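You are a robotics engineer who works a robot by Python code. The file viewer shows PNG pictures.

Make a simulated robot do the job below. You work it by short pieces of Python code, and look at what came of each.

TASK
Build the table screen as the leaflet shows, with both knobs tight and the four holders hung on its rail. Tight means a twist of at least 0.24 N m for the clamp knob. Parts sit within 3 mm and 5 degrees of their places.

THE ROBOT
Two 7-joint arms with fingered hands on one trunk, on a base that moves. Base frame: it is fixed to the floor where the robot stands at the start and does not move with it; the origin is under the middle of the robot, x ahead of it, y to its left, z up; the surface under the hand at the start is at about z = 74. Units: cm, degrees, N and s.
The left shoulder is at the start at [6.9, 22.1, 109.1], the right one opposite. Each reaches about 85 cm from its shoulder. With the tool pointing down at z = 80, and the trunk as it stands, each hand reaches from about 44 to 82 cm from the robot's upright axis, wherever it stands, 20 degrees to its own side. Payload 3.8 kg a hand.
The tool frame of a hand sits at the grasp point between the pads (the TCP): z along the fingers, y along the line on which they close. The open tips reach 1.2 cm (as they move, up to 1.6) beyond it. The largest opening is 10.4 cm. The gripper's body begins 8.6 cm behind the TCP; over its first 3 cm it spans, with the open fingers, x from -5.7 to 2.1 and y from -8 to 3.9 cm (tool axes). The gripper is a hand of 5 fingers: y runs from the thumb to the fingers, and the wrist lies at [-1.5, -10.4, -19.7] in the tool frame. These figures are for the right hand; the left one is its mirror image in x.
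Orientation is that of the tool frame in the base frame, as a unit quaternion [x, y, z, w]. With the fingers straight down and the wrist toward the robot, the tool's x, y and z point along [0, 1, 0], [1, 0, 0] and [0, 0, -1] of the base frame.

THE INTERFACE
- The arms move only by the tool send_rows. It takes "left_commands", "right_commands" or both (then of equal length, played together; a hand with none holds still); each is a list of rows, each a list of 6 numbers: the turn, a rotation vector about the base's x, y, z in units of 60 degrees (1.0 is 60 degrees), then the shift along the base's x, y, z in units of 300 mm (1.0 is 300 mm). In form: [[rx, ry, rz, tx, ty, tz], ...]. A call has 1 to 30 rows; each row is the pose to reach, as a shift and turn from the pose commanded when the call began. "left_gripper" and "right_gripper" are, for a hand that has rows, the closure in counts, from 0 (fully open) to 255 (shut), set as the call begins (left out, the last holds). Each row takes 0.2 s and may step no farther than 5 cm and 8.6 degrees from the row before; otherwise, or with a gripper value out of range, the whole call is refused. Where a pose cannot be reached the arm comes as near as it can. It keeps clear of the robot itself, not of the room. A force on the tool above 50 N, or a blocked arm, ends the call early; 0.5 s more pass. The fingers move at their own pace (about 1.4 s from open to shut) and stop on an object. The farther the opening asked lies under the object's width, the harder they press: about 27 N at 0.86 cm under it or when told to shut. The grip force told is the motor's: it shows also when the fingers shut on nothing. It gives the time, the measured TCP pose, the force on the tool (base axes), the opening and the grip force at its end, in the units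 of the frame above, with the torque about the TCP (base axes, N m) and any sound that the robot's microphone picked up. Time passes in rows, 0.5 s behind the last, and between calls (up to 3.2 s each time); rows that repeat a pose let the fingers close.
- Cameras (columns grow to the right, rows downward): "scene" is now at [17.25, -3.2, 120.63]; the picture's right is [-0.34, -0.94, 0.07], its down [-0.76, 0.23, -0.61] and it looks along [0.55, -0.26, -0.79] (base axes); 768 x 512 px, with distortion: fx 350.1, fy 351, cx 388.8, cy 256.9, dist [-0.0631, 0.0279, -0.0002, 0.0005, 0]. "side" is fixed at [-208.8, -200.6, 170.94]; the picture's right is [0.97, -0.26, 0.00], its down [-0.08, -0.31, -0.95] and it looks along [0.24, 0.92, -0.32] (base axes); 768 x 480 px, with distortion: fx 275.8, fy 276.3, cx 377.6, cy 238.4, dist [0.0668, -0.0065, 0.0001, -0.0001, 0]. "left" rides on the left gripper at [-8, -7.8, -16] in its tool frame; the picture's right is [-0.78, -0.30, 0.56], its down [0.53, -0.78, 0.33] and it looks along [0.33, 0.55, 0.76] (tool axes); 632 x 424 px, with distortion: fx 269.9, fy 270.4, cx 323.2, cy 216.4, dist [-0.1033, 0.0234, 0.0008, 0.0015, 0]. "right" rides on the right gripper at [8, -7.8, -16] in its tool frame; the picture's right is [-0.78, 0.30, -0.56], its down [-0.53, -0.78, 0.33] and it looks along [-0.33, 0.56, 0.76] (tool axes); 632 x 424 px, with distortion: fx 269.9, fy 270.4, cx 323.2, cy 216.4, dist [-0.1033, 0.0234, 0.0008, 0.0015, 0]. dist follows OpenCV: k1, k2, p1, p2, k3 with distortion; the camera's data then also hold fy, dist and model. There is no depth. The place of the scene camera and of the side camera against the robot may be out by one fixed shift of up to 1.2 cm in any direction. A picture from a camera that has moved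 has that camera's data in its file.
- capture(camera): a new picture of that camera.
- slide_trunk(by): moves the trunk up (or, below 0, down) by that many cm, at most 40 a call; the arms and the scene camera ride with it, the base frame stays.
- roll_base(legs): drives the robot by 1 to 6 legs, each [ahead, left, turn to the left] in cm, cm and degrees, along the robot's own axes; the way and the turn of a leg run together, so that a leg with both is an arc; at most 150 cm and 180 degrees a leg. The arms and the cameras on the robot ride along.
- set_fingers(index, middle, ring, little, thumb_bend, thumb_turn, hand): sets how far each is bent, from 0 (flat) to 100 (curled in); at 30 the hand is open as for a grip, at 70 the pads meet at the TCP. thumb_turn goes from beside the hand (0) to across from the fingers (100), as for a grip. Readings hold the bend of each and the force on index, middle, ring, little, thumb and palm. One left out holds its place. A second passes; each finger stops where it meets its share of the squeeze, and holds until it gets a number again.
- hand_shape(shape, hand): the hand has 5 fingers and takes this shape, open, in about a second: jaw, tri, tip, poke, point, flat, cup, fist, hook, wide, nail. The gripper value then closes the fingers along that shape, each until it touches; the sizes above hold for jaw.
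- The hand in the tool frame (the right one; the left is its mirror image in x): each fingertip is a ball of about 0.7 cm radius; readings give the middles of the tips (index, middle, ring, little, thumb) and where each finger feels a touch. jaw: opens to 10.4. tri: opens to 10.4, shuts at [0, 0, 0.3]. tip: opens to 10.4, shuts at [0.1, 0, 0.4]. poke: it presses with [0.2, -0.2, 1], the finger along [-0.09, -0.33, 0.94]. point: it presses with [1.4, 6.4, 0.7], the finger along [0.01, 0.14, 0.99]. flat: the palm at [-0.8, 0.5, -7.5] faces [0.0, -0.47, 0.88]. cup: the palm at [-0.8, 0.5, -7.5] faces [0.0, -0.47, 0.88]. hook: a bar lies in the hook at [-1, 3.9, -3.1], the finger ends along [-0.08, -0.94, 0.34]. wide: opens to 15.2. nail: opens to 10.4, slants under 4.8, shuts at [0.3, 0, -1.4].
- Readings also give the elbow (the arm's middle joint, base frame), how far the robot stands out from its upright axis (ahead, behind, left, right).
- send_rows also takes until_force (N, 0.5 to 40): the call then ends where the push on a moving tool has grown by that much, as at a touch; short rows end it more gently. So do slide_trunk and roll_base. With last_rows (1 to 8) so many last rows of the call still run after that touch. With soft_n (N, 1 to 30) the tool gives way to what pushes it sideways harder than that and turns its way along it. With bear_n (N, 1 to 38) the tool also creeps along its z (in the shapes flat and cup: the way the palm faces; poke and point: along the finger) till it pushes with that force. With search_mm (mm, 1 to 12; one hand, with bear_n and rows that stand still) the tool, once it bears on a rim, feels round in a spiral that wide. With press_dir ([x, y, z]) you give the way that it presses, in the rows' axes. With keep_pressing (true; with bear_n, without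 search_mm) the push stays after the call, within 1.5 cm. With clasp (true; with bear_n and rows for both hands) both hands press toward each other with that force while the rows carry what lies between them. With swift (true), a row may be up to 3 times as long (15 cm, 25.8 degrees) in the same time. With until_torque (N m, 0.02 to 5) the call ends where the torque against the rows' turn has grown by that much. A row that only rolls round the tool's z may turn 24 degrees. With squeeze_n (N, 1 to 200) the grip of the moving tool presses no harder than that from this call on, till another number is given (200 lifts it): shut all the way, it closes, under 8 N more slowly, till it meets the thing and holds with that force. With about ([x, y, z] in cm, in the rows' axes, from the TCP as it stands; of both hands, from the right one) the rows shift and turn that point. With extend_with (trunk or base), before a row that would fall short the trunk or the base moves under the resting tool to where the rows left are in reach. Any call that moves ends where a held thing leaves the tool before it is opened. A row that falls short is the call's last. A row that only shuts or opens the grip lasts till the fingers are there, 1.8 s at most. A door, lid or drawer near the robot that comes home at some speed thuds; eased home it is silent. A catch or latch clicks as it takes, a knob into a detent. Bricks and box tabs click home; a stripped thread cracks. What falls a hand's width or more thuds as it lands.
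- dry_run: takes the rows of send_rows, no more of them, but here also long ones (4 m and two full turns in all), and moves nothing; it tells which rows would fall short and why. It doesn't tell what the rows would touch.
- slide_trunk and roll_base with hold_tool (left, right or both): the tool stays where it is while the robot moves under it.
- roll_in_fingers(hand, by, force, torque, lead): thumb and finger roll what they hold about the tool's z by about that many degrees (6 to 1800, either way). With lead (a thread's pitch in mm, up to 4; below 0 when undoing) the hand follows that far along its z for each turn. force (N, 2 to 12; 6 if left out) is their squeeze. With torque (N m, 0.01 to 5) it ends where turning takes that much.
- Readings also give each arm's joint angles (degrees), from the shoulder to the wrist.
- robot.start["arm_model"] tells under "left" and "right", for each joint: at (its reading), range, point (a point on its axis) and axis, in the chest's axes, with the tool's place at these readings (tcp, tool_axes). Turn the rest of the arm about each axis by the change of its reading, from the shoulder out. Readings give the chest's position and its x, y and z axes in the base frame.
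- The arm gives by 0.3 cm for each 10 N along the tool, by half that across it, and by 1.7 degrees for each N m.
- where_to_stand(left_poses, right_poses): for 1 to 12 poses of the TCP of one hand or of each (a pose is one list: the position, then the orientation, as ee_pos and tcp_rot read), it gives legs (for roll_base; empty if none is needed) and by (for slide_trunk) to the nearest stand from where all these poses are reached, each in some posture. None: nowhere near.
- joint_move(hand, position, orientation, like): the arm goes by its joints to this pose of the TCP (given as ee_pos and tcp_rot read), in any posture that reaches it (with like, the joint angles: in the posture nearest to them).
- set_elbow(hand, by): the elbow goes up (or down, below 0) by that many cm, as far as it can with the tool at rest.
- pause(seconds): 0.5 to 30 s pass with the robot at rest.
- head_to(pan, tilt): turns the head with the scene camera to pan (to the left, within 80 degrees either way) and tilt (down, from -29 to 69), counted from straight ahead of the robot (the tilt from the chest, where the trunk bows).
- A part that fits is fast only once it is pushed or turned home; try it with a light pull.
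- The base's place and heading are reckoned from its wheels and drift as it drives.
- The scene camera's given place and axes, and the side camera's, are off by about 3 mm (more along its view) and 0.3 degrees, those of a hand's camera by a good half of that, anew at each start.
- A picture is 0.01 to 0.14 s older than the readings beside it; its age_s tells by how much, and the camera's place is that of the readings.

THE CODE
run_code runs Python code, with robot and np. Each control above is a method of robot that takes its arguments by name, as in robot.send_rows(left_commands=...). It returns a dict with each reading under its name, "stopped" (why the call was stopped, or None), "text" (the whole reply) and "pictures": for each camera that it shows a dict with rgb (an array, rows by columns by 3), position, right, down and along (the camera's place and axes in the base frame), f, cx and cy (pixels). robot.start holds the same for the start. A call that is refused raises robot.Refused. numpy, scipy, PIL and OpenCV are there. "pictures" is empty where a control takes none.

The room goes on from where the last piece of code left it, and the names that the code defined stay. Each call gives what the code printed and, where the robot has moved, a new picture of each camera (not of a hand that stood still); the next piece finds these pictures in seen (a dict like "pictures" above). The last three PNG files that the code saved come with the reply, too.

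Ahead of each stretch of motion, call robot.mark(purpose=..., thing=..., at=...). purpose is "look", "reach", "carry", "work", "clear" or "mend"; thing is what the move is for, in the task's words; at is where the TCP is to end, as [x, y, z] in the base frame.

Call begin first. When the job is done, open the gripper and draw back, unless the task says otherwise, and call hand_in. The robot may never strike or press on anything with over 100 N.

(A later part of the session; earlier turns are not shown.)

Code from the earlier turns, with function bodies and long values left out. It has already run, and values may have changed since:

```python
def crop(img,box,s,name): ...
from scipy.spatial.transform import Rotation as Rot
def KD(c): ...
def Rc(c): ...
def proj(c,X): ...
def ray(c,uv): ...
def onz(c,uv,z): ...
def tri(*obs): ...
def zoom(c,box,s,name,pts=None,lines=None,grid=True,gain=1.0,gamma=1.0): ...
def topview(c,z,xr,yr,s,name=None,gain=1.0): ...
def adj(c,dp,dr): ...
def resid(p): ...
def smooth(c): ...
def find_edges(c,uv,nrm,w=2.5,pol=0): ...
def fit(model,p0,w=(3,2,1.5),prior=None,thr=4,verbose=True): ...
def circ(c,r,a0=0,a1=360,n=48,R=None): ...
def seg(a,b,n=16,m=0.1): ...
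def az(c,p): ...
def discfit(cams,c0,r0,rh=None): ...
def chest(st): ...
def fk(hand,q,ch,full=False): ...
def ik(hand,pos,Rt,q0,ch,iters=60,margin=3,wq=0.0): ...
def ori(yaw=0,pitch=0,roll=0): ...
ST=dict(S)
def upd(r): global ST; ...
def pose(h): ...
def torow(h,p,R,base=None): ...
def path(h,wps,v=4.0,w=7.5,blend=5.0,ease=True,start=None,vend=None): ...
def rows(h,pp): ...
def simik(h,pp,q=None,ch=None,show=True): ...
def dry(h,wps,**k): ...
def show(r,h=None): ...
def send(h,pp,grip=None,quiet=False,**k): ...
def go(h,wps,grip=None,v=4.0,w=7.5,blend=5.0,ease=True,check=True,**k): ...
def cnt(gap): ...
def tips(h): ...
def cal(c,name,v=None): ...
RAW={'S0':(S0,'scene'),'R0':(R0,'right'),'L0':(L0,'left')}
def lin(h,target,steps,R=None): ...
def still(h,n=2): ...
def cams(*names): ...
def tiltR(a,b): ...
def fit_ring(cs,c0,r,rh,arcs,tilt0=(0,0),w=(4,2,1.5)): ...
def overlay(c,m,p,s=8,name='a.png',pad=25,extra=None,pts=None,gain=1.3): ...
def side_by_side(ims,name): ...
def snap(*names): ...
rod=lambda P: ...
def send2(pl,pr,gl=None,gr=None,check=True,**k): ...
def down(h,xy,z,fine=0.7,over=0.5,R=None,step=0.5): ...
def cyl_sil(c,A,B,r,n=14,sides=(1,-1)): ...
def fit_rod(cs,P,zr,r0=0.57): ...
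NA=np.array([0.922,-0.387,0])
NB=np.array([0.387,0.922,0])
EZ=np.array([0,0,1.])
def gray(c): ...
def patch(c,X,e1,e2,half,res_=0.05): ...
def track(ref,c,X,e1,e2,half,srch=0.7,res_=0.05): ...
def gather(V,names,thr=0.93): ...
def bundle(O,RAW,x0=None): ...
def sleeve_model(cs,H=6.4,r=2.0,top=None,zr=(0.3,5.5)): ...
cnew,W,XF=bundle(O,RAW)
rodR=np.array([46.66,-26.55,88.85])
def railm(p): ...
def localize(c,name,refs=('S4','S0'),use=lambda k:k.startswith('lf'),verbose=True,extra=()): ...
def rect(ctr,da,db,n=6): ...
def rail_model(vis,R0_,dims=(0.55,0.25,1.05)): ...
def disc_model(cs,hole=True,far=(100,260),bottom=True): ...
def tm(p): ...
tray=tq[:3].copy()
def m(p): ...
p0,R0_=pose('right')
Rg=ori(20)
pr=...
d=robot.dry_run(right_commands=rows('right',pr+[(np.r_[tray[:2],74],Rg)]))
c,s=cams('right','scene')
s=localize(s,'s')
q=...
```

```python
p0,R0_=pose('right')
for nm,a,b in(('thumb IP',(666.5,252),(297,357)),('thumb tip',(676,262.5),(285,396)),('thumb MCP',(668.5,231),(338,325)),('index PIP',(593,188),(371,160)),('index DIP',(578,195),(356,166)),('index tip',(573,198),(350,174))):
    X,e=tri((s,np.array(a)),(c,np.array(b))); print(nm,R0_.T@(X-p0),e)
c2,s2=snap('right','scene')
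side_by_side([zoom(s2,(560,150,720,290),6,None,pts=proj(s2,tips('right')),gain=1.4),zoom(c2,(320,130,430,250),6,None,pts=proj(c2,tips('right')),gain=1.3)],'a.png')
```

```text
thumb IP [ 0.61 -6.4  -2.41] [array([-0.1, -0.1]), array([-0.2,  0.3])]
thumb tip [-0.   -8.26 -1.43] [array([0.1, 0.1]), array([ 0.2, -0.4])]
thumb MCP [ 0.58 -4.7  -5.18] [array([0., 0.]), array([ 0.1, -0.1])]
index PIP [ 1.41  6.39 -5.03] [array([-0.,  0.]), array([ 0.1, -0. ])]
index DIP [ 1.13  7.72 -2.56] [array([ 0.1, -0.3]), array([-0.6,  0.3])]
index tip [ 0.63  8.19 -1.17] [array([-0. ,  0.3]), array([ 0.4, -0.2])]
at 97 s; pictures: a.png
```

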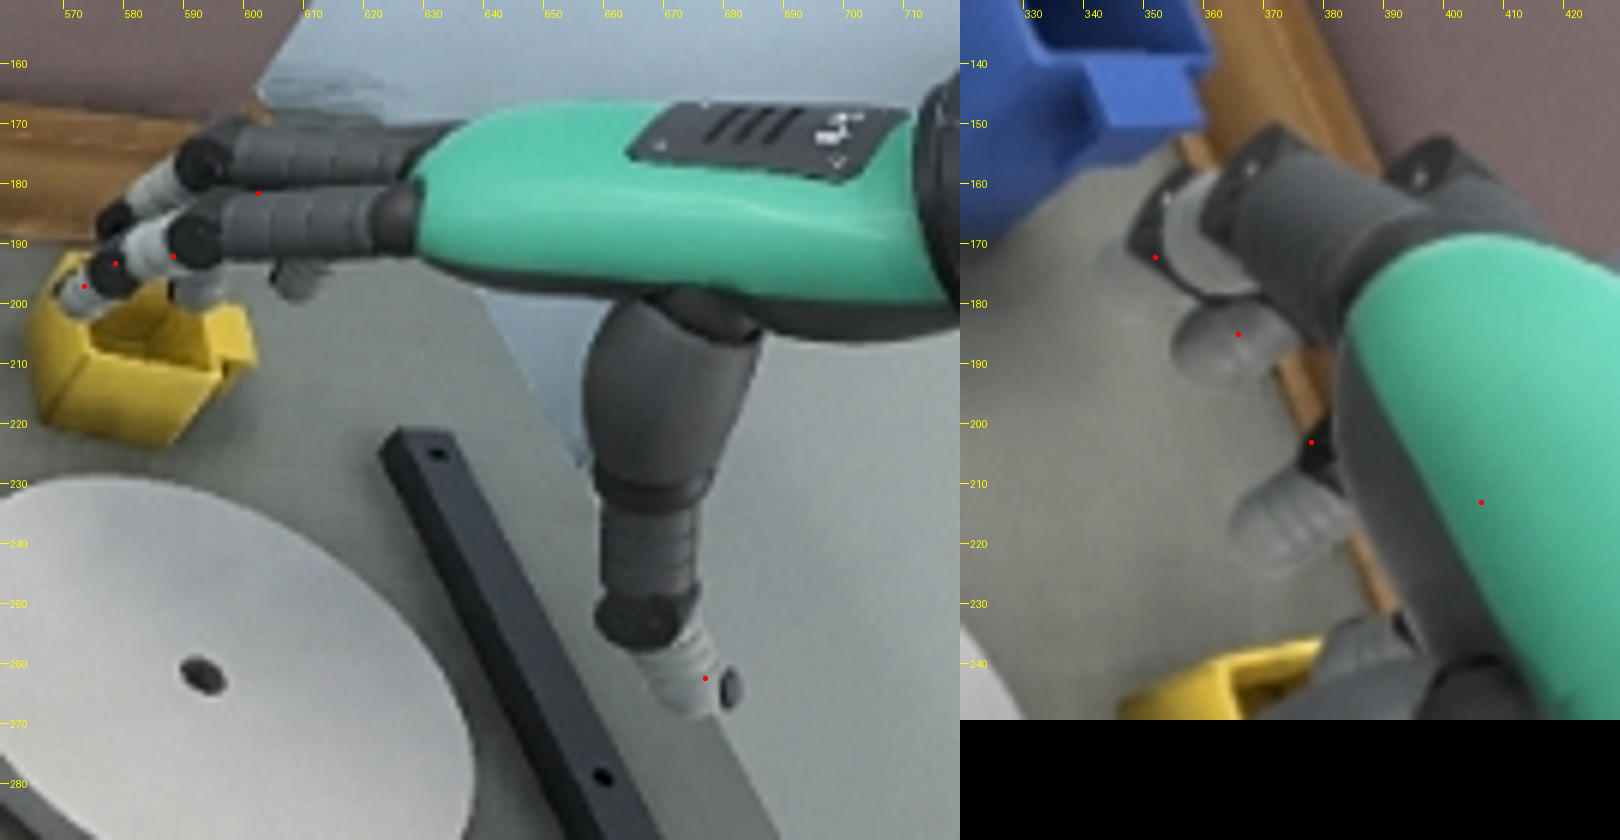

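```python
def ab(p): return np.array([p@NA,p@NB,p[2]])
def xy(a,b,z): return a*NA+b*NB+z*EZ
def clasp_poses(ctr,yaw,lat,roll=30):
    u=Rot.from_euler('z',yaw,degrees=True).apply([0,1,0])
    return (np.array(ctr)+lat*u,ori(yaw,0,-roll)),(np.array(ctr)-lat*u,ori(yaw,0,roll))
for yaw in(-22,-35,-50):
  for roll in(30,):
    (a1,b1)=clasp_poses([tray[0],tray[1],75.3],yaw,7.1,roll);(a2,b2)=clasp_poses([tray[0],tray[1],91],yaw,7.1,roll);(a3,b3)=clasp_poses([rodR[0],rodR[1],91],-22,7.1,roll)
    Lw=[(xy(41,22,80),ori(-30)),(a1[0]+[0,0,10],a1[1]),a1,a2,a3]; Rw=[pose('right'),(b1[0]+[0,0,10],b1[1]),b1,b2,b3]
    print('yaw',yaw); simik('left',path('left',Lw[:3])); simik('right',path('right',Rw[1:3]))
    print(robot.dry_run(left_commands=rows('left',Lw),right_commands=rows('right',Rw))['text'].split('left fingertips')[0])
```

```text
yaw -22
left q [ 64. -20. -85.  60.  24. -50.  83.] elbow [28. 10. 93.] err 8.83 5.1 worst 11.44
right q [ 108.  121. -122.   95.  132.  -34.  -25.] elbow [ -6. -48. 106.] err 0.0 0.0 worst 0.01
left hand would fall short: row 2, 3, 4 (row 2: joint 2 at its end (1 is at the shoulder); short by 4.6 cm and 3.0 degrees; another posture of the arm reaches the last pose; with extend_with the robot looks for a place from which the rows are in reach)

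yaw -35
left q [ 69. -20. -88.  56.  44. -39.  62.] elbow [29.  9. 95.] err 7.74 3.2 worst 9.35
right q [ 102.  127. -119.  106.  119.  -21.   -4.] elbow [ -9. -47. 108.] err 0.0 0.0 worst 0.01
left hand would fall short: row 2, 3, 4, 5 (row 2: joint 2 at its end (1 is at the shoulder); short by 5.4 cm and 3.0 degrees; another posture of the arm reaches the last pose; with extend_with the robot looks for a place from which the rows are in reach)

yaw -50
left q [ 79. -20. -98.  50.  76. -29.  39.] elbow [31. 10. 98.] err 9.84 7.4 worst 13.56
right q [  95.  131. -119.  118.   57.  -12.   67.] elbow [-10. -46. 110.] err 0.0 0.0 worst 0.02
left hand would fall short: row 2, 3, 4, 5 (row 2: joint 2 at its end (1 is at the shoulder); short by 8.0 cm and 5.0 degrees; another posture of the arm reaches the last pose; with extend_with the robot looks for a place from which the rows are in reach)
at 97 s; pictures: scene, side
```

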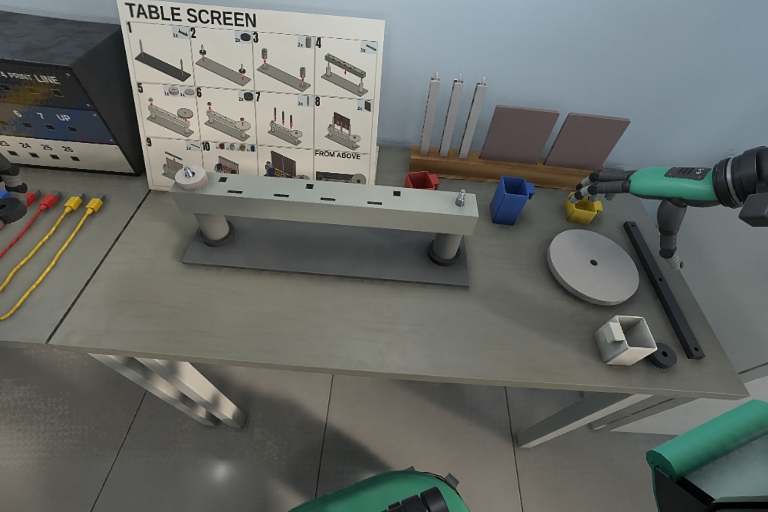

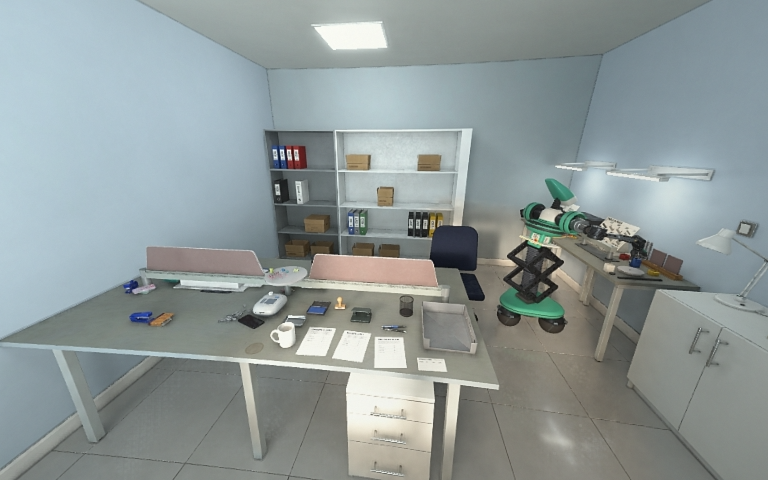

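```python
for k in RAW:
    if k not in W: W[k]=cal(*RAW[k])
side_by_side([zoom(W['R6'],(140,165,260,285),6,None,gain=1.3),zoom(W['R2'],(375,50,450,125),9,None,gain=1.3)],'a.png')
side_by_side([zoom(W['R14'],(275,95,375,185),7,None,gain=1.3),zoom(W['R2'],(445,100,565,210),6,None,gain=1.3)],'b.png')
side_by_side([zoom(W['R4'],(365,305,440,385),9,None,gain=1.2),zoom(W['R6'],(395,330,470,410),9,None,gain=1.2)],'c.png')
```

```text
at 97 s; pictures: a.png, b.png, c.png
```

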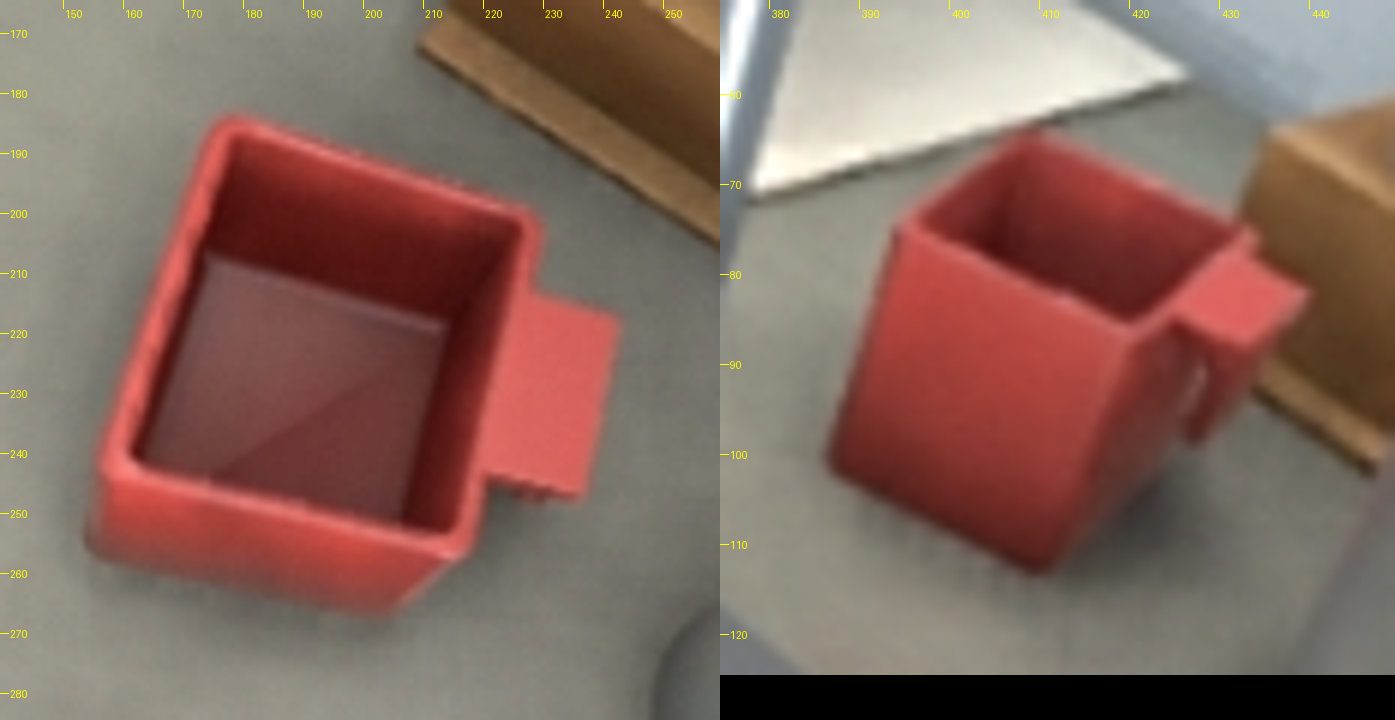

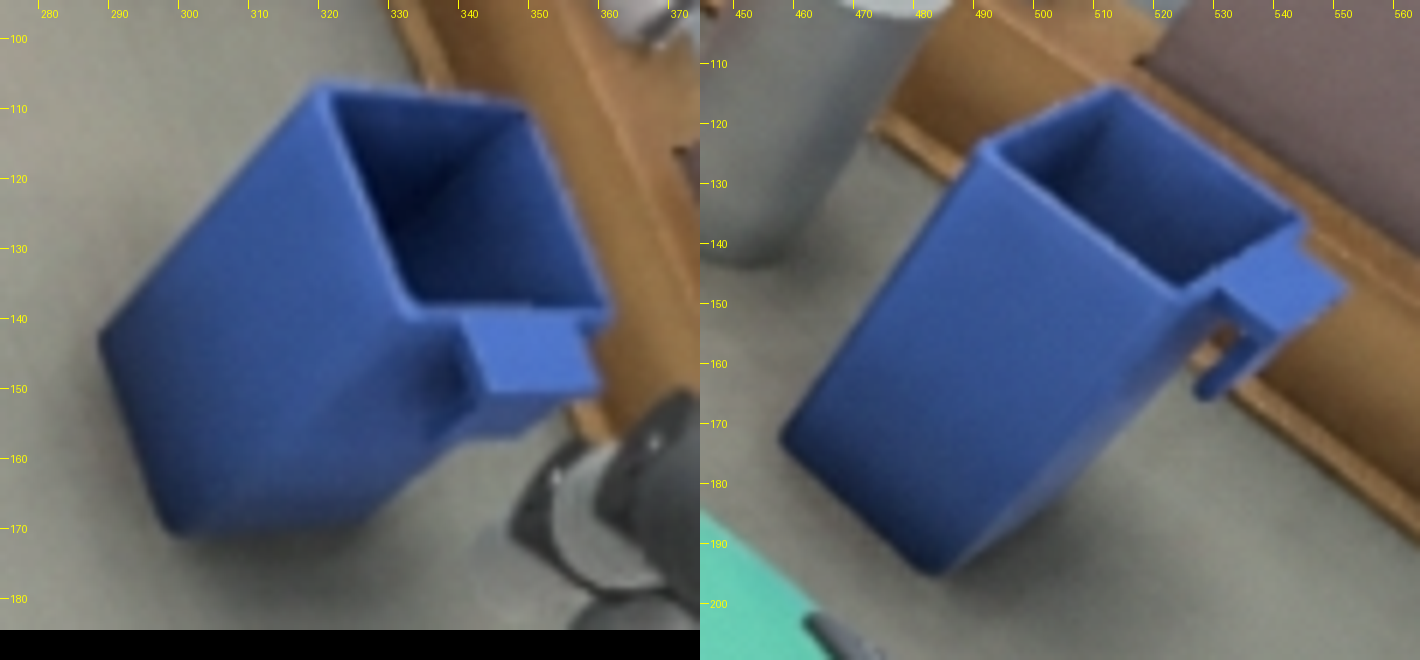

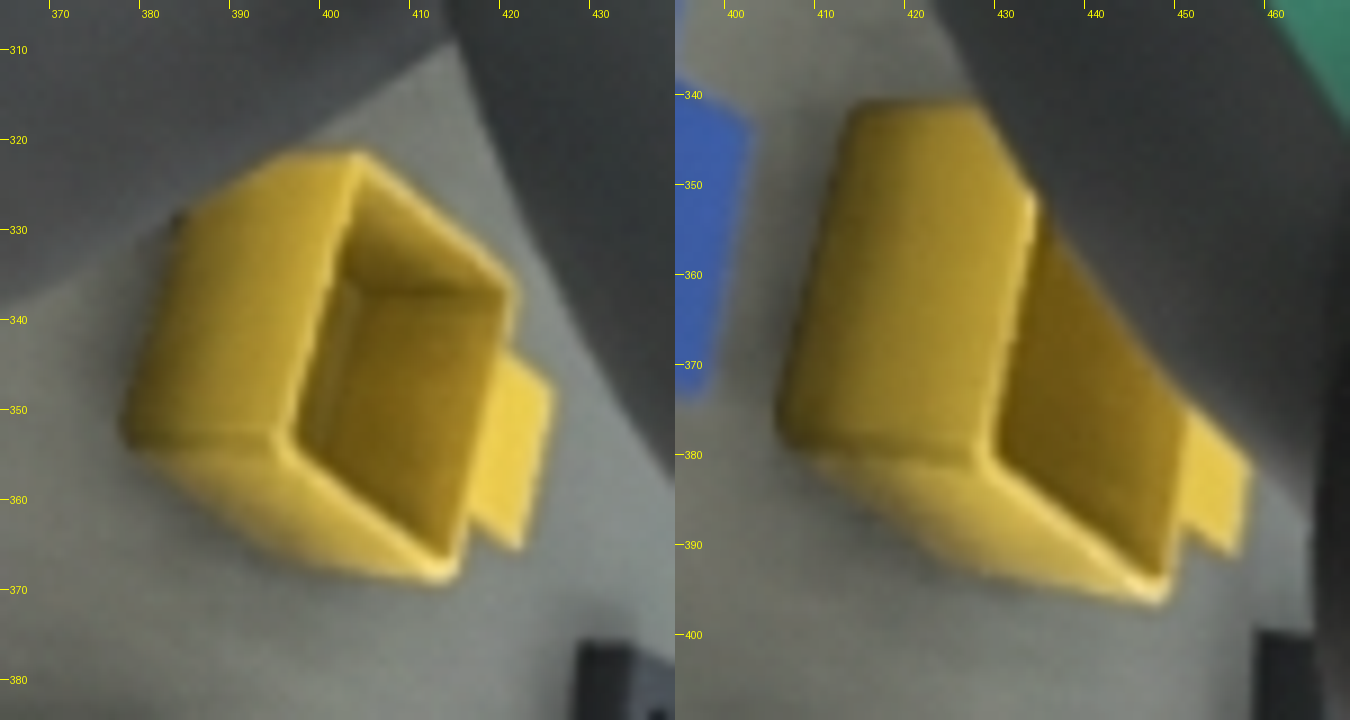

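```python
def T2(a,ua_,b,ub_): return tri((W[a],np.array(ua_,float)),(W[b],np.array(ub_,float)))[0]
HC={'red':([T2('R6',*x[:1],'R2',x[1]) for x in(((177,183),(409,63.5)),((230,201),(434,75.5)),((217,257),(420,87.5)),((156,243),(394,74.5)))],[T2('R6',(243,217),'R2',(440,82)),T2('R6',(236.5,247.5),'R2',(433,88))]),
'blue':([T2('R14',x[0],'S0',x[1]) for x in(((320,106.5),(504,194)),((350,109),(501.5,175.5)),((362,140),(524,178)),((333,140.5),(528,196.5)))],[T2('R14',(360.5,150),'S0',(532.5,183)),T2('R14',(344,150.7),'S0',(534.5,193.5))]),
'yellow':([T2('R4',x[0],'S0',x[1]) for x in(((404.5,321),(571,192)),((422,336),(593,196)),((414.5,370),(596,211)),((395.5,354.5),(574,208.5)))],[T2('R4',(426,348),'S0',(599.5,200.5)),T2('R4',(422,365.5),'S0',(602,210.5))]),
'white':([T2('R14',x[0],'S0',x[1]) for x in(((119,301),(615,315)),((142,373),(642.5,317)),((28,430),(657,349)),((6,343),(627,348)))],[T2('R14',(90,290),'S0',(608.5,322.5)),T2('R14',(32.5,307.5),'S0',(614.5,341))])}
HOLD={}
for k,(Cn,Hk) in HC.items():
    Cn=np.array(Cn);Hk=np.array(Hk); ctr=Cn.mean(0); d=Hk.mean(0)-ctr
    HOLD[k]=dict(c=ctr,yaw=np.degrees(np.arctan2(d[1],d[0])))
    print(k,'top centre',ctr,'ab',ab(ctr),'sides',np.linalg.norm(Cn-np.roll(Cn,1,0),axis=1),'hook reach',np.hypot(*d[:2]).round(2),'dz',d[2].round(2),'w',np.linalg.norm(Hk[0]-Hk[1]).round(2),'yaw',HOLD[k]['yaw'].round(1))
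zoom(W['R6'],(230,0,490,215),5,'a.png',gain=1.1)
zoom(W['R12'],(330,0,600,250),5,'b.png',gain=1.1)
zoom(W['R7'],(255,0,530,200),5,'c.png',gain=1.1)
```

```text
red top centre [ 61.41 -27.85  78.23] ab [67.4  -1.91 78.23] sides [4.83 4.2  4.78 4.2 ] hook reach 3.45 dz 0.03 w 2.69 yaw -95.1
blue top centre [ 52.41 -41.74  81.52] ab [ 64.48 -18.2   81.52] sides [4.2  4.57 4.13 4.6 ] hook reach 3.4 dz 0.03 w 2.55 yaw -115.5
yellow top centre [ 48.69 -56.8   77.44] ab [ 66.87 -33.53  77.44] sides [4.94 4.31 5.39 3.75] hook reach 3.37 dz -0.03 w 2.5 yaw -121.6
white top centre [ 23.53 -44.09  79.84] ab [ 38.76 -31.55  79.84] sides [4.88 4.38 4.84 4.26] hook reach 3.41 dz -0.14 w 2.64 yaw 69.9
at 97 s; pictures: a.png, b.png, c.png
```

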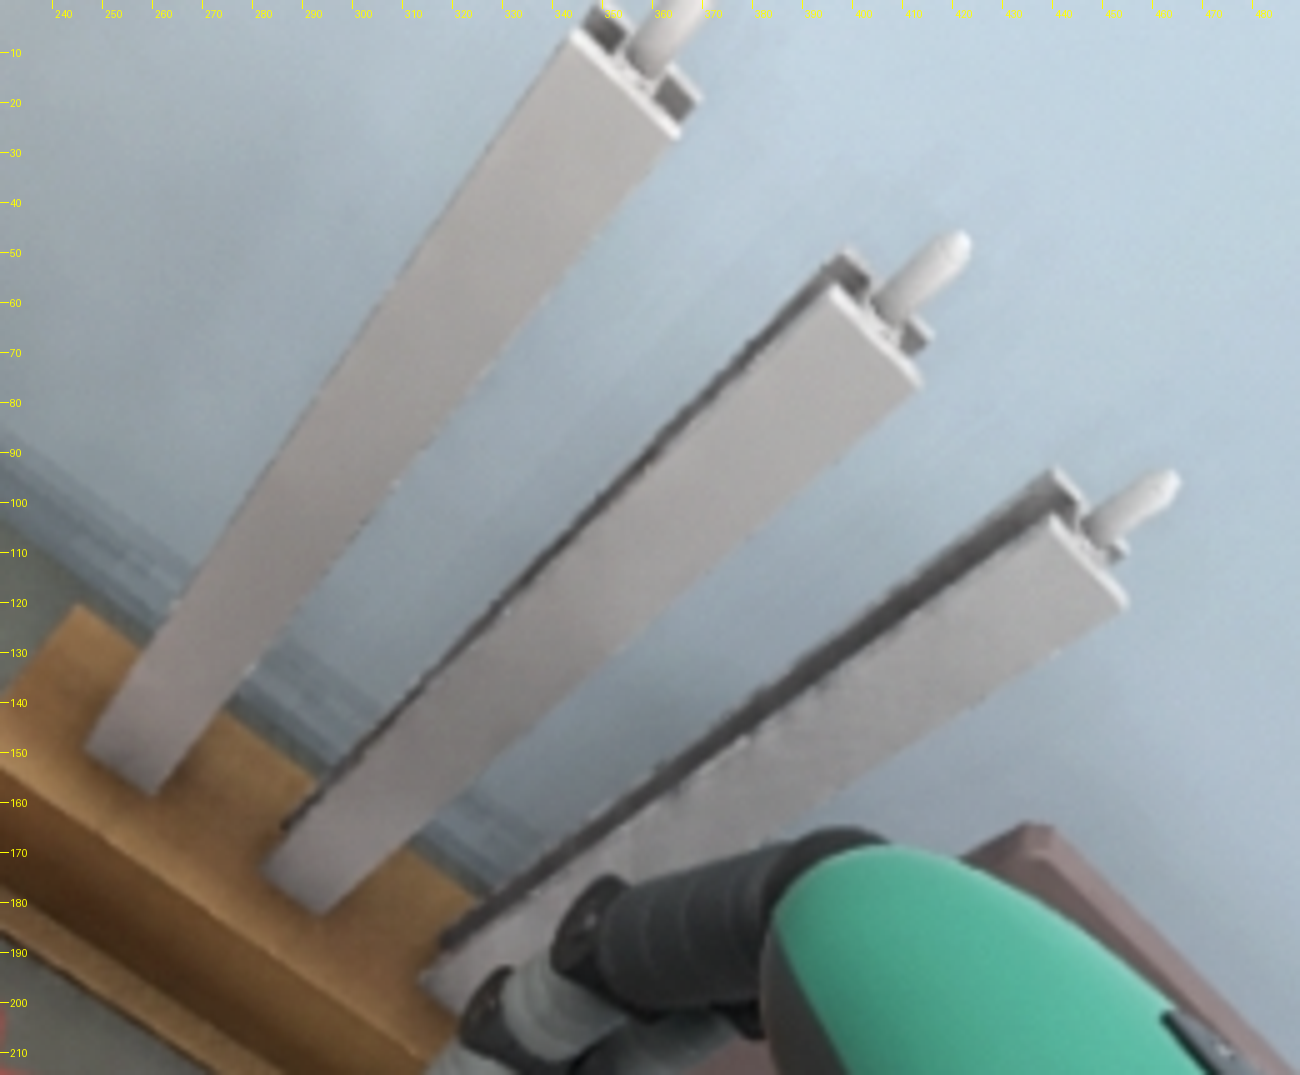

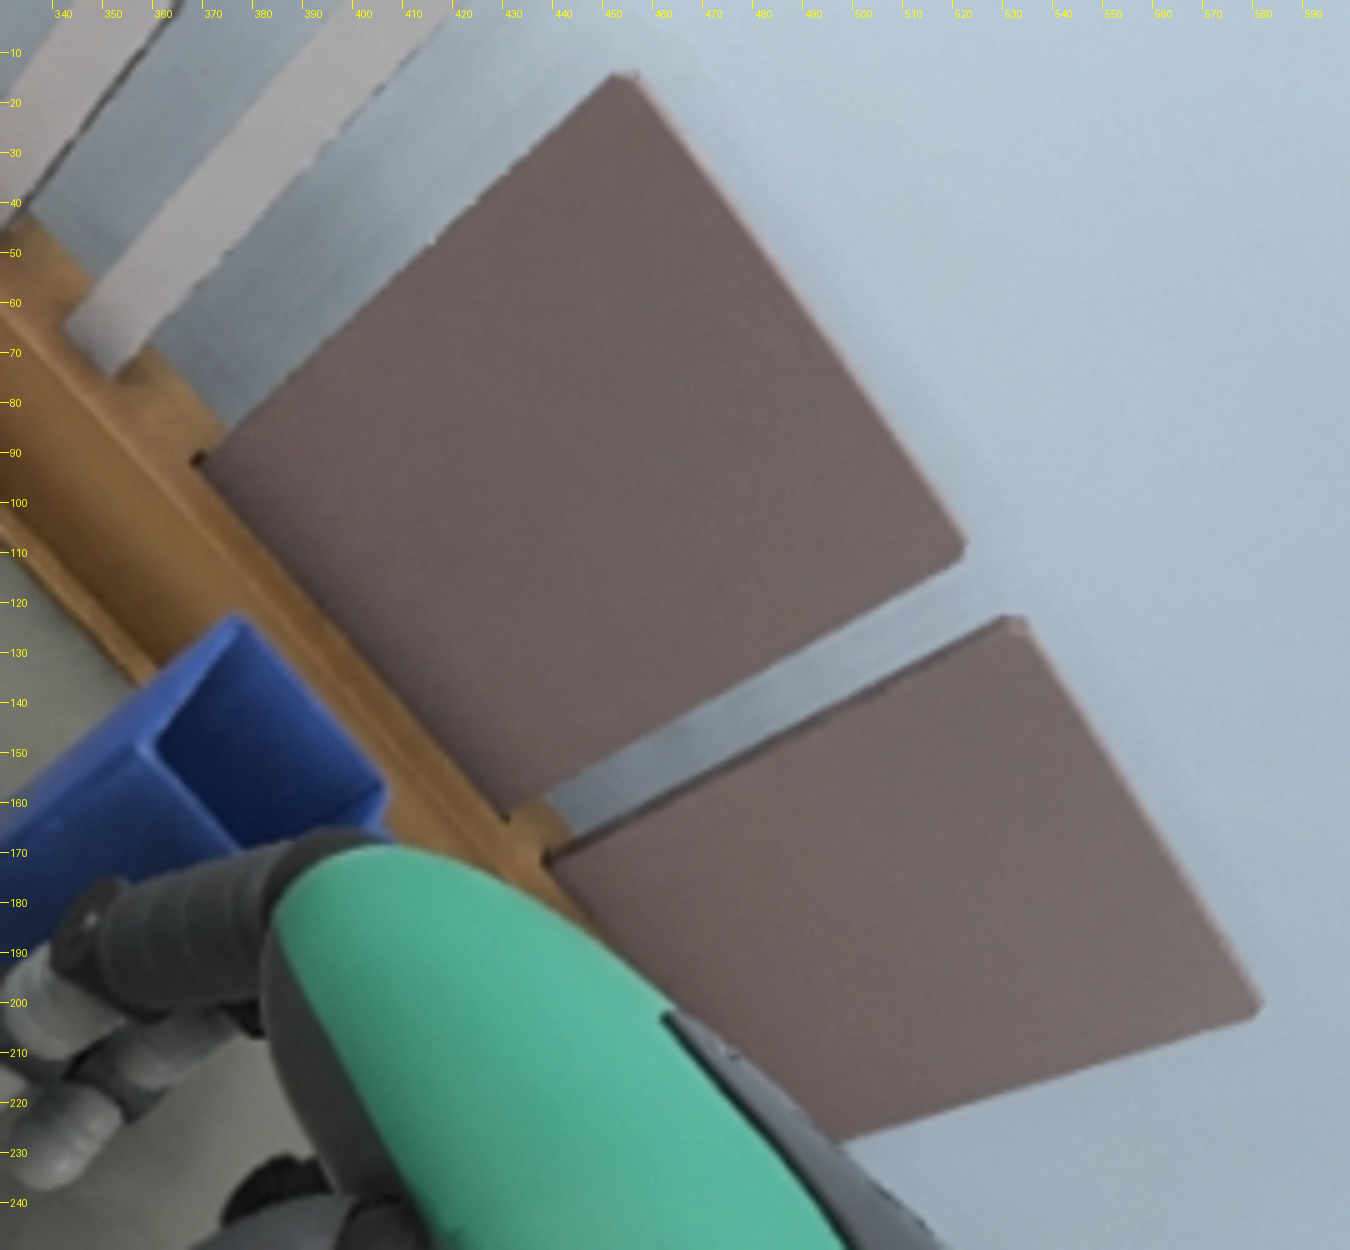

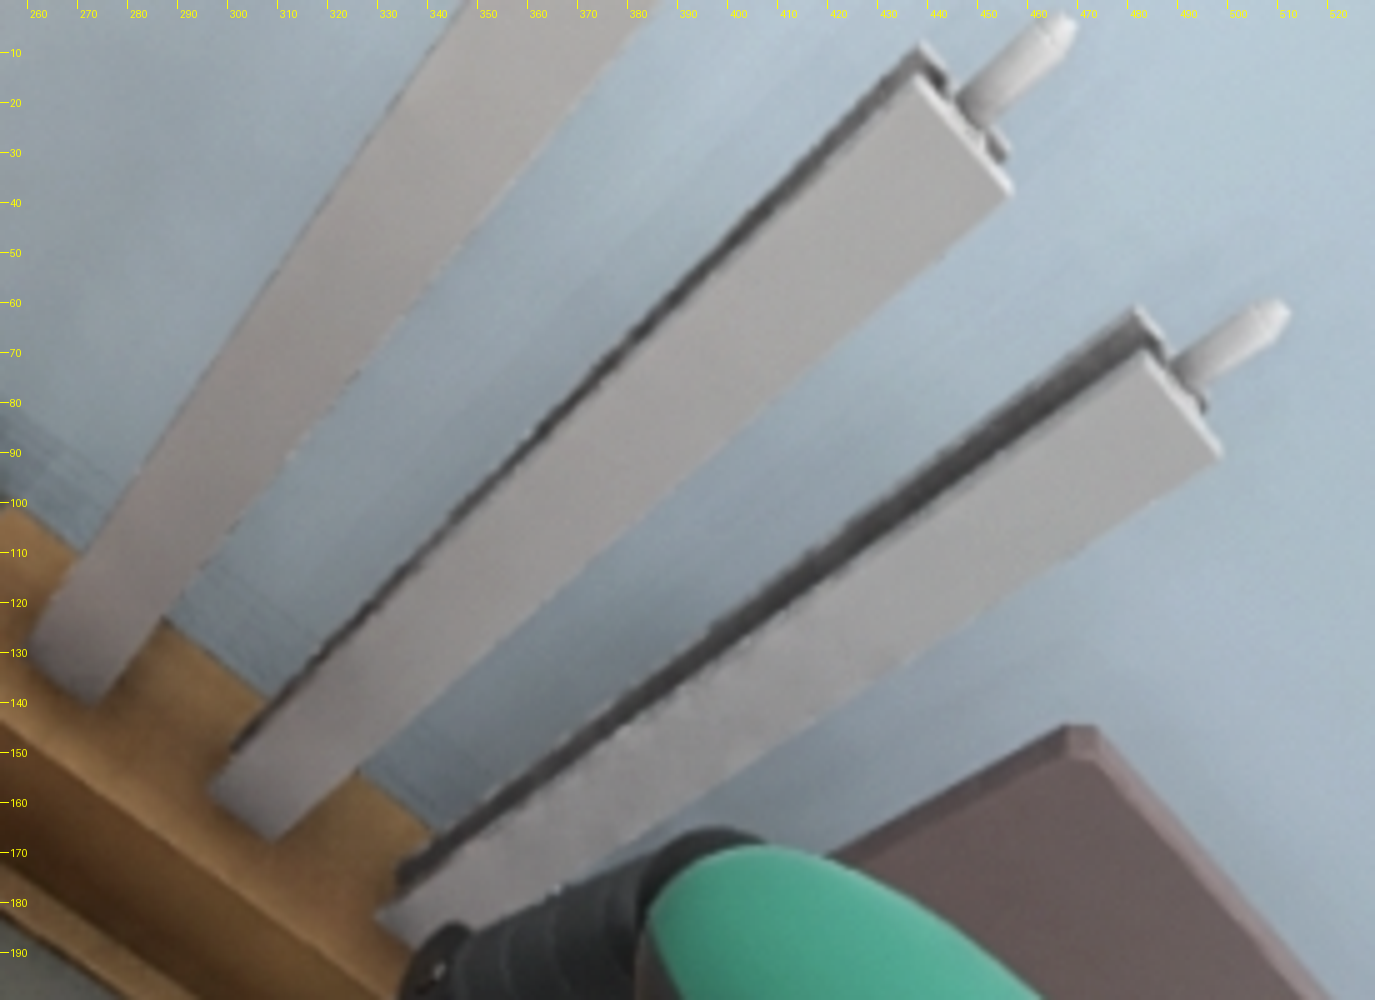

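```python
def TN(*o): 
    X,e=tri(*[(W[a],np.array(u,float)) for a,u in o]); return X
pts={'p1tl':TN(('R6',(343.5,6)),('S0',(430.5,81.5))),'p1tr':TN(('R6',(365.5,26.5)),('S0',(439.3,82))),'p1bl':TN(('R6',(246.5,149)),('S0',(419.3,154))),'p1br':TN(('R6',(260,158)),('S0',(426.7,154.5))),
'p2tl':TN(('R6',(396,57)),('R7',(438,14.5)),('S0',(454.3,83.7))),'p2tr':TN(('R6',(413.5,76)),('R7',(457,37.5)),('S0',(463,84.2))),'p2bl':TN(('R6',(282,173)),('S0',(439,156))),'p2br':TN(('R6',(294,182)),('S0',(446.5,156.5))),
'p3tl':TN(('R6',(440,102.5)),('R7',(483,69.5)),('S0',(477.7,86.3))),'p3tr':TN(('R6',(455,120)),('R7',(499,90)),('S0',(486,86.8))),'p3bl':TN(('R6',(313,196)),('R12',(342,64.5)),('S0',(458.3,158))),'p3br':TN(('R12',(352,74.5)),('S0',(466,158.5))),
'p3back_tl':TN(('R6',(440.5,93)),('R7',(481.7,60.5)),('S0',(476.5,82.3))),'p2back_tl':TN(('R6',(399,49)),('R7',(438.5,7.5)),('S0',(453.5,80))),
'p3pin':TN(('R6',(464,94.7)),('R7',(511,60.5)),('S0',(482.6,78))),'p2pin':TN(('R6',(422,47)),('R7',(467.5,3)),('S0',(459.5,75))),
'A_tl':TN(('R12',(454,12)),('S0',(495.5,107))),'A_tr':TN(('R12',(524,110)),('S0',(559.5,113))),'A_bl':TN(('R12',(370,93)),('S0',(479.7,158.5))),'A_br':TN(('R12',(431,163)),('S0',(536,163.5))),
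'B_tl':TN(('R12',(533,122.5)),('S0',(568,114))),'B_tr':TN(('R12',(583,201.5)),('S0',(630.5,121))),'B_bl':TN(('R12',(439.5,172)),('S0',(543.5,165))),
'rack_bl':TN(('R6',(245,120)),('S0',(410.5,145.5))),'knobR':onz(W['S0'],(663.5,353.5),75.65)}
for k,v in pts.items(): print(k,v,ab(v))
for uv in((400,146),(385,145),(612,168),(622,169)): print('table back',ab(onz(W['S0'],uv,73.95)))
for uv in((232,112),(215,100)): print('table back R6',ab(onz(W['R6'],uv,73.95)))
for uv in((632,225.3),(659.7,279.5),(695.5,349)): print('bar',onz(W['S0'],uv,75.15),ab(onz(W['S0'],uv,75.15)))
for uv in((215,425),(240,428),(522,447),(600,430)): print('floor',ab(onz(W['S0'],uv,0)))
zoom(W['R6'],(110,10,290,190),6,'a.png',gain=1.2,lines=[proj(W['R6'],seg(xy(a,-8,73.95),xy(a,12,73.95),10,0)) for a in(80,82)])
zoom(W['S0'],(580,140,768,260),6,'b.png',gain=1.3,lines=[proj(W['S0'],seg(xy(a,-55,73.95),xy(a,-38,73.95),10,0)) for a in(80,82)])
```

```text
p1tl [ 69.17 -31.02  92.81] [75.78 -1.83 92.81]
p1tr [ 68.71 -32.48  92.81] [75.92 -3.36 92.81]
p1bl [ 69.44 -31.2   77.8 ] [76.1 -1.9 77.8]
p1br [ 68.93 -32.62  77.79] [76.18 -3.4  77.79]
p2tl [ 67.5  -34.59  92.93] [75.62 -5.77 92.93]
p2tr [ 67.1  -36.09  92.87] [75.83 -7.31 92.87]
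p2bl [ 68.3  -35.17  77.42] [76.58 -5.99 77.42]
p2br [ 67.57 -36.48  77.58] [76.42 -7.48 77.58]
p3tl [ 66.39 -38.51  92.77] [76.11 -9.82 92.77]
p3tr [ 65.65 -39.78  92.84] [ 75.92 -11.28  92.84]
p3bl [ 66.38 -38.52  77.83] [76.11 -9.83 77.83]
p3br [ 65.4  -39.8   78.13] [ 75.7  -11.38  78.13]
p3back_tl [ 67.47 -38.9   92.83] [77.26 -9.75 92.83]
p2back_tl [ 68.7  -35.08  92.91] [76.92 -5.76 92.91]
p3pin [ 66.38 -39.14  94.06] [ 76.35 -10.39  94.06]
p2pin [ 68.   -35.61  94.05] [76.47 -6.52 94.05]
A_tl [ 64.91 -42.59  89.22] [ 76.33 -14.15  89.22]
A_tr [ 60.66 -53.58  89.22] [ 76.66 -25.92  89.22]
A_bl [ 64.99 -42.82  77.87] [ 76.49 -14.33  77.87]
A_br [ 60.8  -53.9   77.73] [ 76.92 -26.17  77.73]
B_tl [ 59.93 -54.98  89.28] [ 76.53 -27.49  89.28]
B_tr [ 55.5  -65.95  89.26] [ 76.7  -39.33  89.26]
B_bl [ 59.3  -54.46  78.41] [ 75.75 -27.27  78.41]
rack_bl [ 73.1  -30.78  77.4 ] [79.31 -0.09 77.4 ]
knobR [ 20.04 -49.96  75.65] [ 37.81 -38.31  75.65]
table back [83.69  1.92 73.95]
table back [83.54  5.29 73.95]
table back [ 83.64 -47.23  73.95]
table back [ 83.67 -49.66  73.95]
table back R6 [82.34  2.04 73.95]
table back R6 [82.26  4.27 73.95]
bar [ 42.27 -65.25  75.15] [ 64.22 -43.8   75.15]
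bar [ 30.61 -60.59  75.15] [ 51.67 -44.01  75.15]
bar [ 18.98 -56.    75.15] [ 39.17 -44.29  75.15]
floor [36.8  51.53  0.  ]
floor [36.63 43.53  0.  ]
floor [ 37.46 -46.08   0.  ]
floor [ 44.07 -73.97  -0.  ]
at 97 s; pictures: a.png, b.png
```

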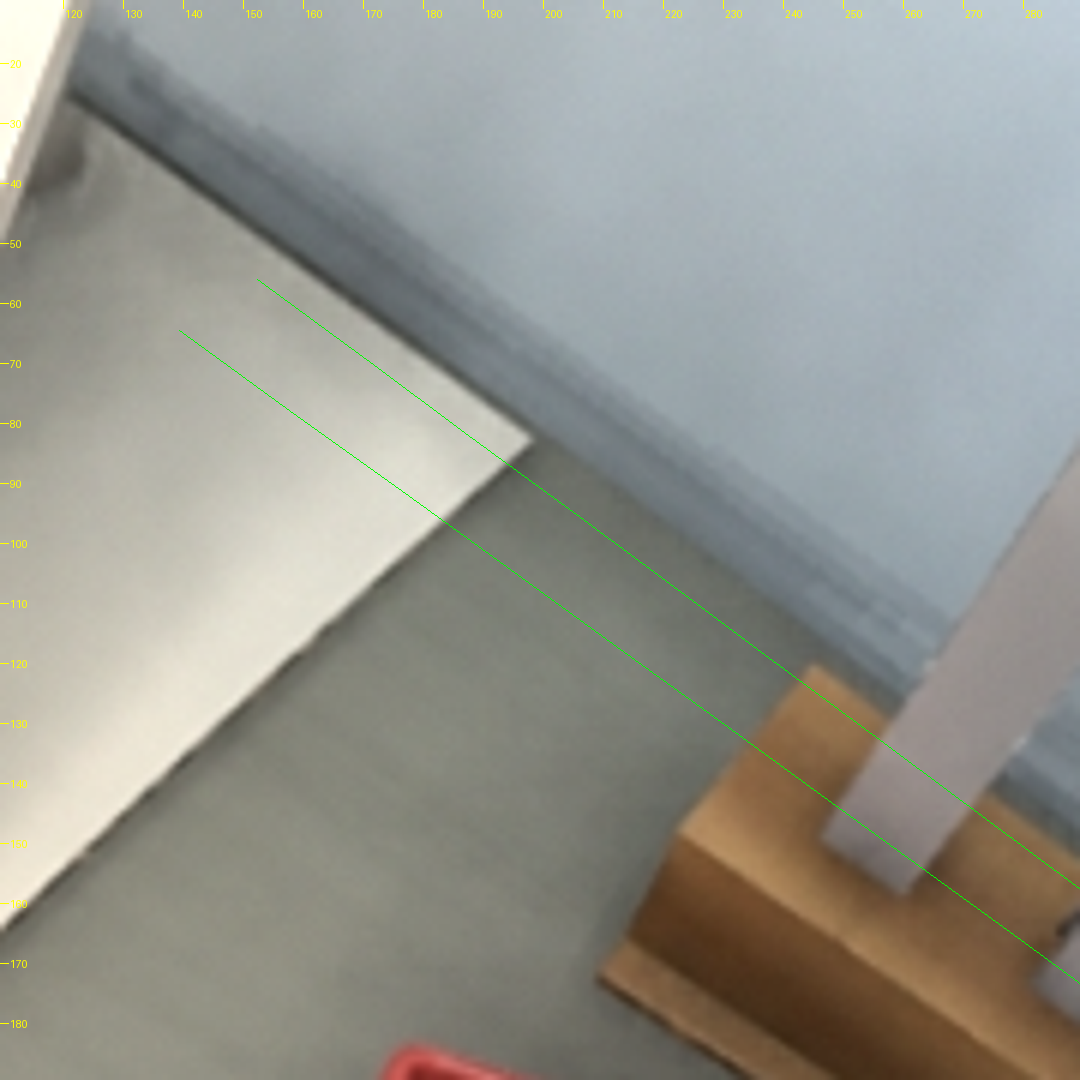

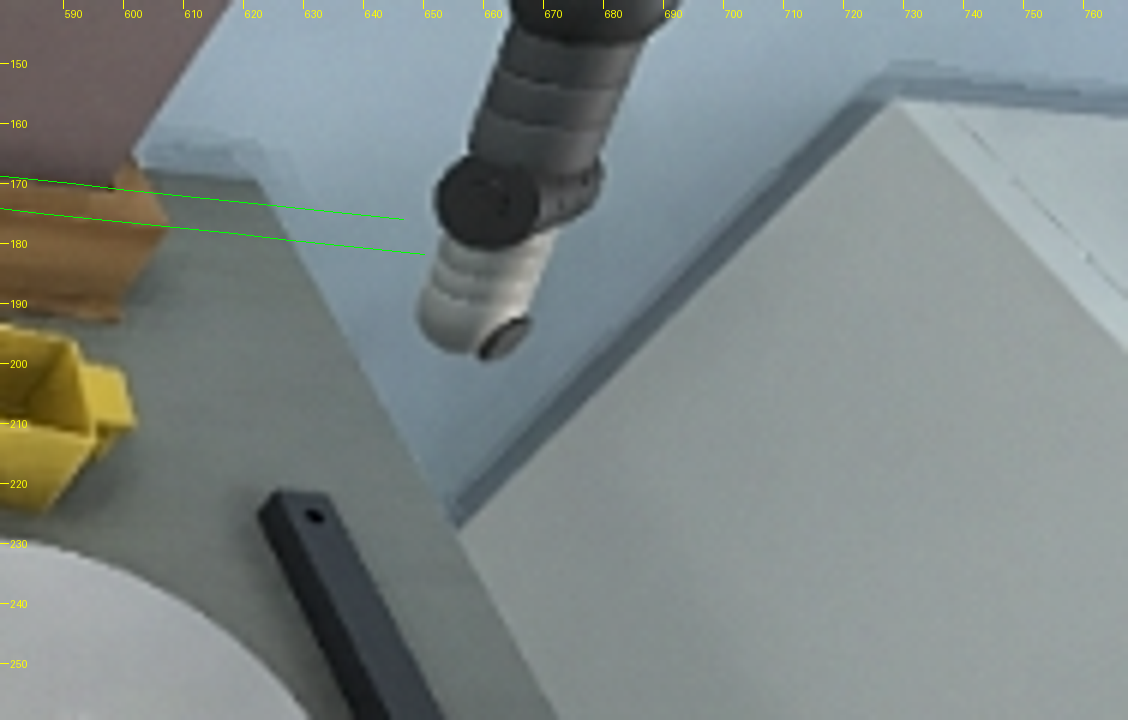

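```python
def chest_at(dx,dy,dh,ch=None):
    cp,cR=ch or chest(ST); x,y,h=ST['robot x, y, heading']; Rz=Rot.from_euler('z',dh,degrees=True).as_matrix(); o=np.array([x,y,0])
    return o+Rz@(cp-o)+[dx,dy,0],Rz@cR
def P7(p,R): return [float(x) for x in np.r_[p,Rot.from_matrix(R).as_quat()]]
for yaw in(-22,-32):
    (a1,b1)=clasp_poses([tray[0],tray[1],75.3],yaw,7.1);(a2,b2)=clasp_poses([tray[0],tray[1],91],yaw,7.1);(a3,b3)=clasp_poses([rodR[0],rodR[1],91],-22,7.1);(a4,b4)=clasp_poses([rodR[0],rodR[1],86.5],-22,7.1)
    print(robot.where_to_stand(left_poses=[P7(*x) for x in(a1,a2,a3,a4)],right_poses=[P7(*x) for x in(b1,b2,b3,b4)])['text'])
    for dh in(-18,-24,-30):
        ch=chest_at(0,0,dh); print('yaw',yaw,'turn',dh)
        ql=simik('left',path('left',[(xy(42,0,92),ori(-45)),(a1[0]+[0,0,10],a1[1]),a1],start=(xy(40,10,92),ori(-45))),q=[75,40,-60,120,55,-85,45],ch=ch)
        ql=simik('left',path('left',[a2],start=a1),q=ql,ch=ch); ql=simik('left',path('left',[a3],start=a2),q=ql,ch=ch)
        qr=simik('right',path('right',[(b1[0]+[0,0,10],b1[1]),b1]),q=[80,100,-70,125,80,-50,20],ch=ch); qr=simik('right',path('right',[b2],start=b1),q=qr,ch=ch); qr=simik('right',path('right',[b3],start=b2),q=qr,ch=ch)
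```

```text
legs: [[0.0, -7.5, 0.0], [0.0, 0.0, -15.0]]
by: 0.0
yaw -22 turn -18
left q [ 64. -12. -77.  67.  17. -56.  88.] elbow [32.  4. 92.] err 0.02 0.0 worst 0.02
left q [ 76. -13. -67.  77.  27. -74.  84.] elbow [35.  3. 98.] err 0.01 0.0 worst 0.02
left q [ 65.  30. -54. 113.  43. -74.  72.] elbow [39. 24. 95.] err 0.01 0.0 worst 0.02
right q [ 69.  89. -86.  90. 139. -27. -23.] elbow [ -6. -52. 107.] err 0.0 0.0 worst 0.01
right q [ 79.  99. -72.  99. 122. -46.   2.] elbow [-10. -50. 110.] err 0.02 0.0 worst 0.02
right q [ 78.  77. -68. 124.  70. -48.  66.] elbow [ -0. -52. 106.] err 0.0 0.0 worst 0.01
yaw -22 turn -24
left q [ 63.  -4. -75.  74.  16. -59.  91.] elbow [35.  4. 91.] err 0.02 0.0 worst 1.29
left q [ 75.  -5. -65.  84.  26. -77.  87.] elbow [37.  2. 97.] err 0.01 0.0 worst 0.02
left q [ 62.  39. -50. 119.  44. -74.  75.] elbow [40. 25. 95.] err 0.02 0.0 worst 0.03
right q [ 65.  80. -77.  87. 127. -31. -14.] elbow [ -8. -51. 105.] err 0.0 0.0 worst 0.01
right q [ 79.  88. -69.  96. 115. -49.   6.] elbow [-11. -51. 108.] err 0.02 0.0 worst 0.02
right q [ 83.  66. -72. 119.  69. -50.  64.] elbow [ -0. -52. 105.] err 0.01 0.0 worst 0.02
yaw -22 turn -30
left q [ 61.   4. -72.  81.  14. -63.  94.] elbow [37.  4. 91.] err 0.02 0.0 worst 4.0
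left q [ 73.   2. -63.  90.  25. -80.  89.] elbow [39.  1. 96.] err 0.01 0.0 worst 0.02
left q [ 57.  47. -45. 124.  44. -74.  78.] elbow [42. 25. 96.] err 0.0 0.0 worst 0.0
right q [ 65.  69. -71.  82. 117. -36.  -9.] elbow [ -9. -51. 102.] err 0.0 0.0 worst 0.01
right q [ 80.  76. -67.  91. 110. -52.   8.] elbow [-11. -51. 106.] err 0.01 0.0 worst 0.02
right q [ 86.  56. -74. 114.  69. -51.  62.] elbow [ -1. -51. 105.] err 0.01 0.0 worst 0.02
legs: [[0.0, -7.5, 0.0], [0.0, 0.0, -15.0]]
by: -10.0
yaw -32 turn -18
left q [ 65. -12. -74.  62.  28. -48.  71.] elbow [33.  4. 93.] err 0.02 0.0 worst 0.02
left q [ 77. -12. -65.  72.  36. -66.  70.] elbow [36.  3. 99.] err 0.01 0.0 worst 0.02
left q [ 65.  30. -54. 113.  43. -74.  72.] elbow [39. 24. 95.] err 0.01 0.0 worst 0.02
right q [ 70.  95. -89. 100. 124. -17.  -1.] elbow [ -9. -51. 109.] err 0.0 0.0 worst 0.02
right q [ 77. 105. -72. 108. 112. -38.  19.] elbow [-13. -49. 112.] err 0.02 0.0 worst 0.02
right q [ 75.  77. -65. 124.  69. -49.  65.] elbow [ -0. -52. 106.] err 0.01 0.0 worst 0.02
yaw -32 turn -24
left q [ 64.  -3. -72.  70.  25. -52.  75.] elbow [35.  4. 92.] err 0.02 0.0 worst 1.28
left q [ 76.  -4. -63.  80.  35. -70.  74.] elbow [38.  3. 98.] err 0.01 0.0 worst 0.02
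left q [ 62.  39. -50. 119.  44. -74.  75.] elbow [40. 25. 95.] err 0.01 0.0 worst 0.03
right q [ 66.  85. -81.  96. 111. -21.   8.] elbow [-10. -51. 106.] err 0.0 0.0 worst 0.01
right q [ 78.  94. -70. 105. 105. -42.  23.] elbow [-13. -50. 110.] err 0.02 0.0 worst 0.02
right q [ 81.  66. -70. 119.  69. -51.  64.] elbow [ -0. -52. 105.] err 0.01 0.0 worst 0.02
yaw -32 turn -30
left q [ 62.   5. -69.  78.  23. -55.  78.] elbow [37.  4. 91.] err 0.02 0.0 worst 3.99
left q [ 74.   4. -61.  87.  33. -73.  76.] elbow [40.  2. 96.] err 0.01 0.0 worst 0.02
left q [ 57.  47. -45. 124.  44. -74.  78.] elbow [42. 25. 96.] err 0.0 0.0 worst 0.0
right q [ 65.  75. -76.  92. 103. -26.  13.] elbow [-11. -51. 104.] err 0.0 0.0 worst 0.01
right q [ 79.  82. -68. 101. 100. -45.  25.] elbow [-13. -50. 107.] err 0.01 0.0 worst 0.02
right q [ 84.  56. -72. 114.  69. -52.  62.] elbow [ -1. -51. 104.] err 0.01 0.0 worst 0.01
at 97 s; pictures: scene, side
```

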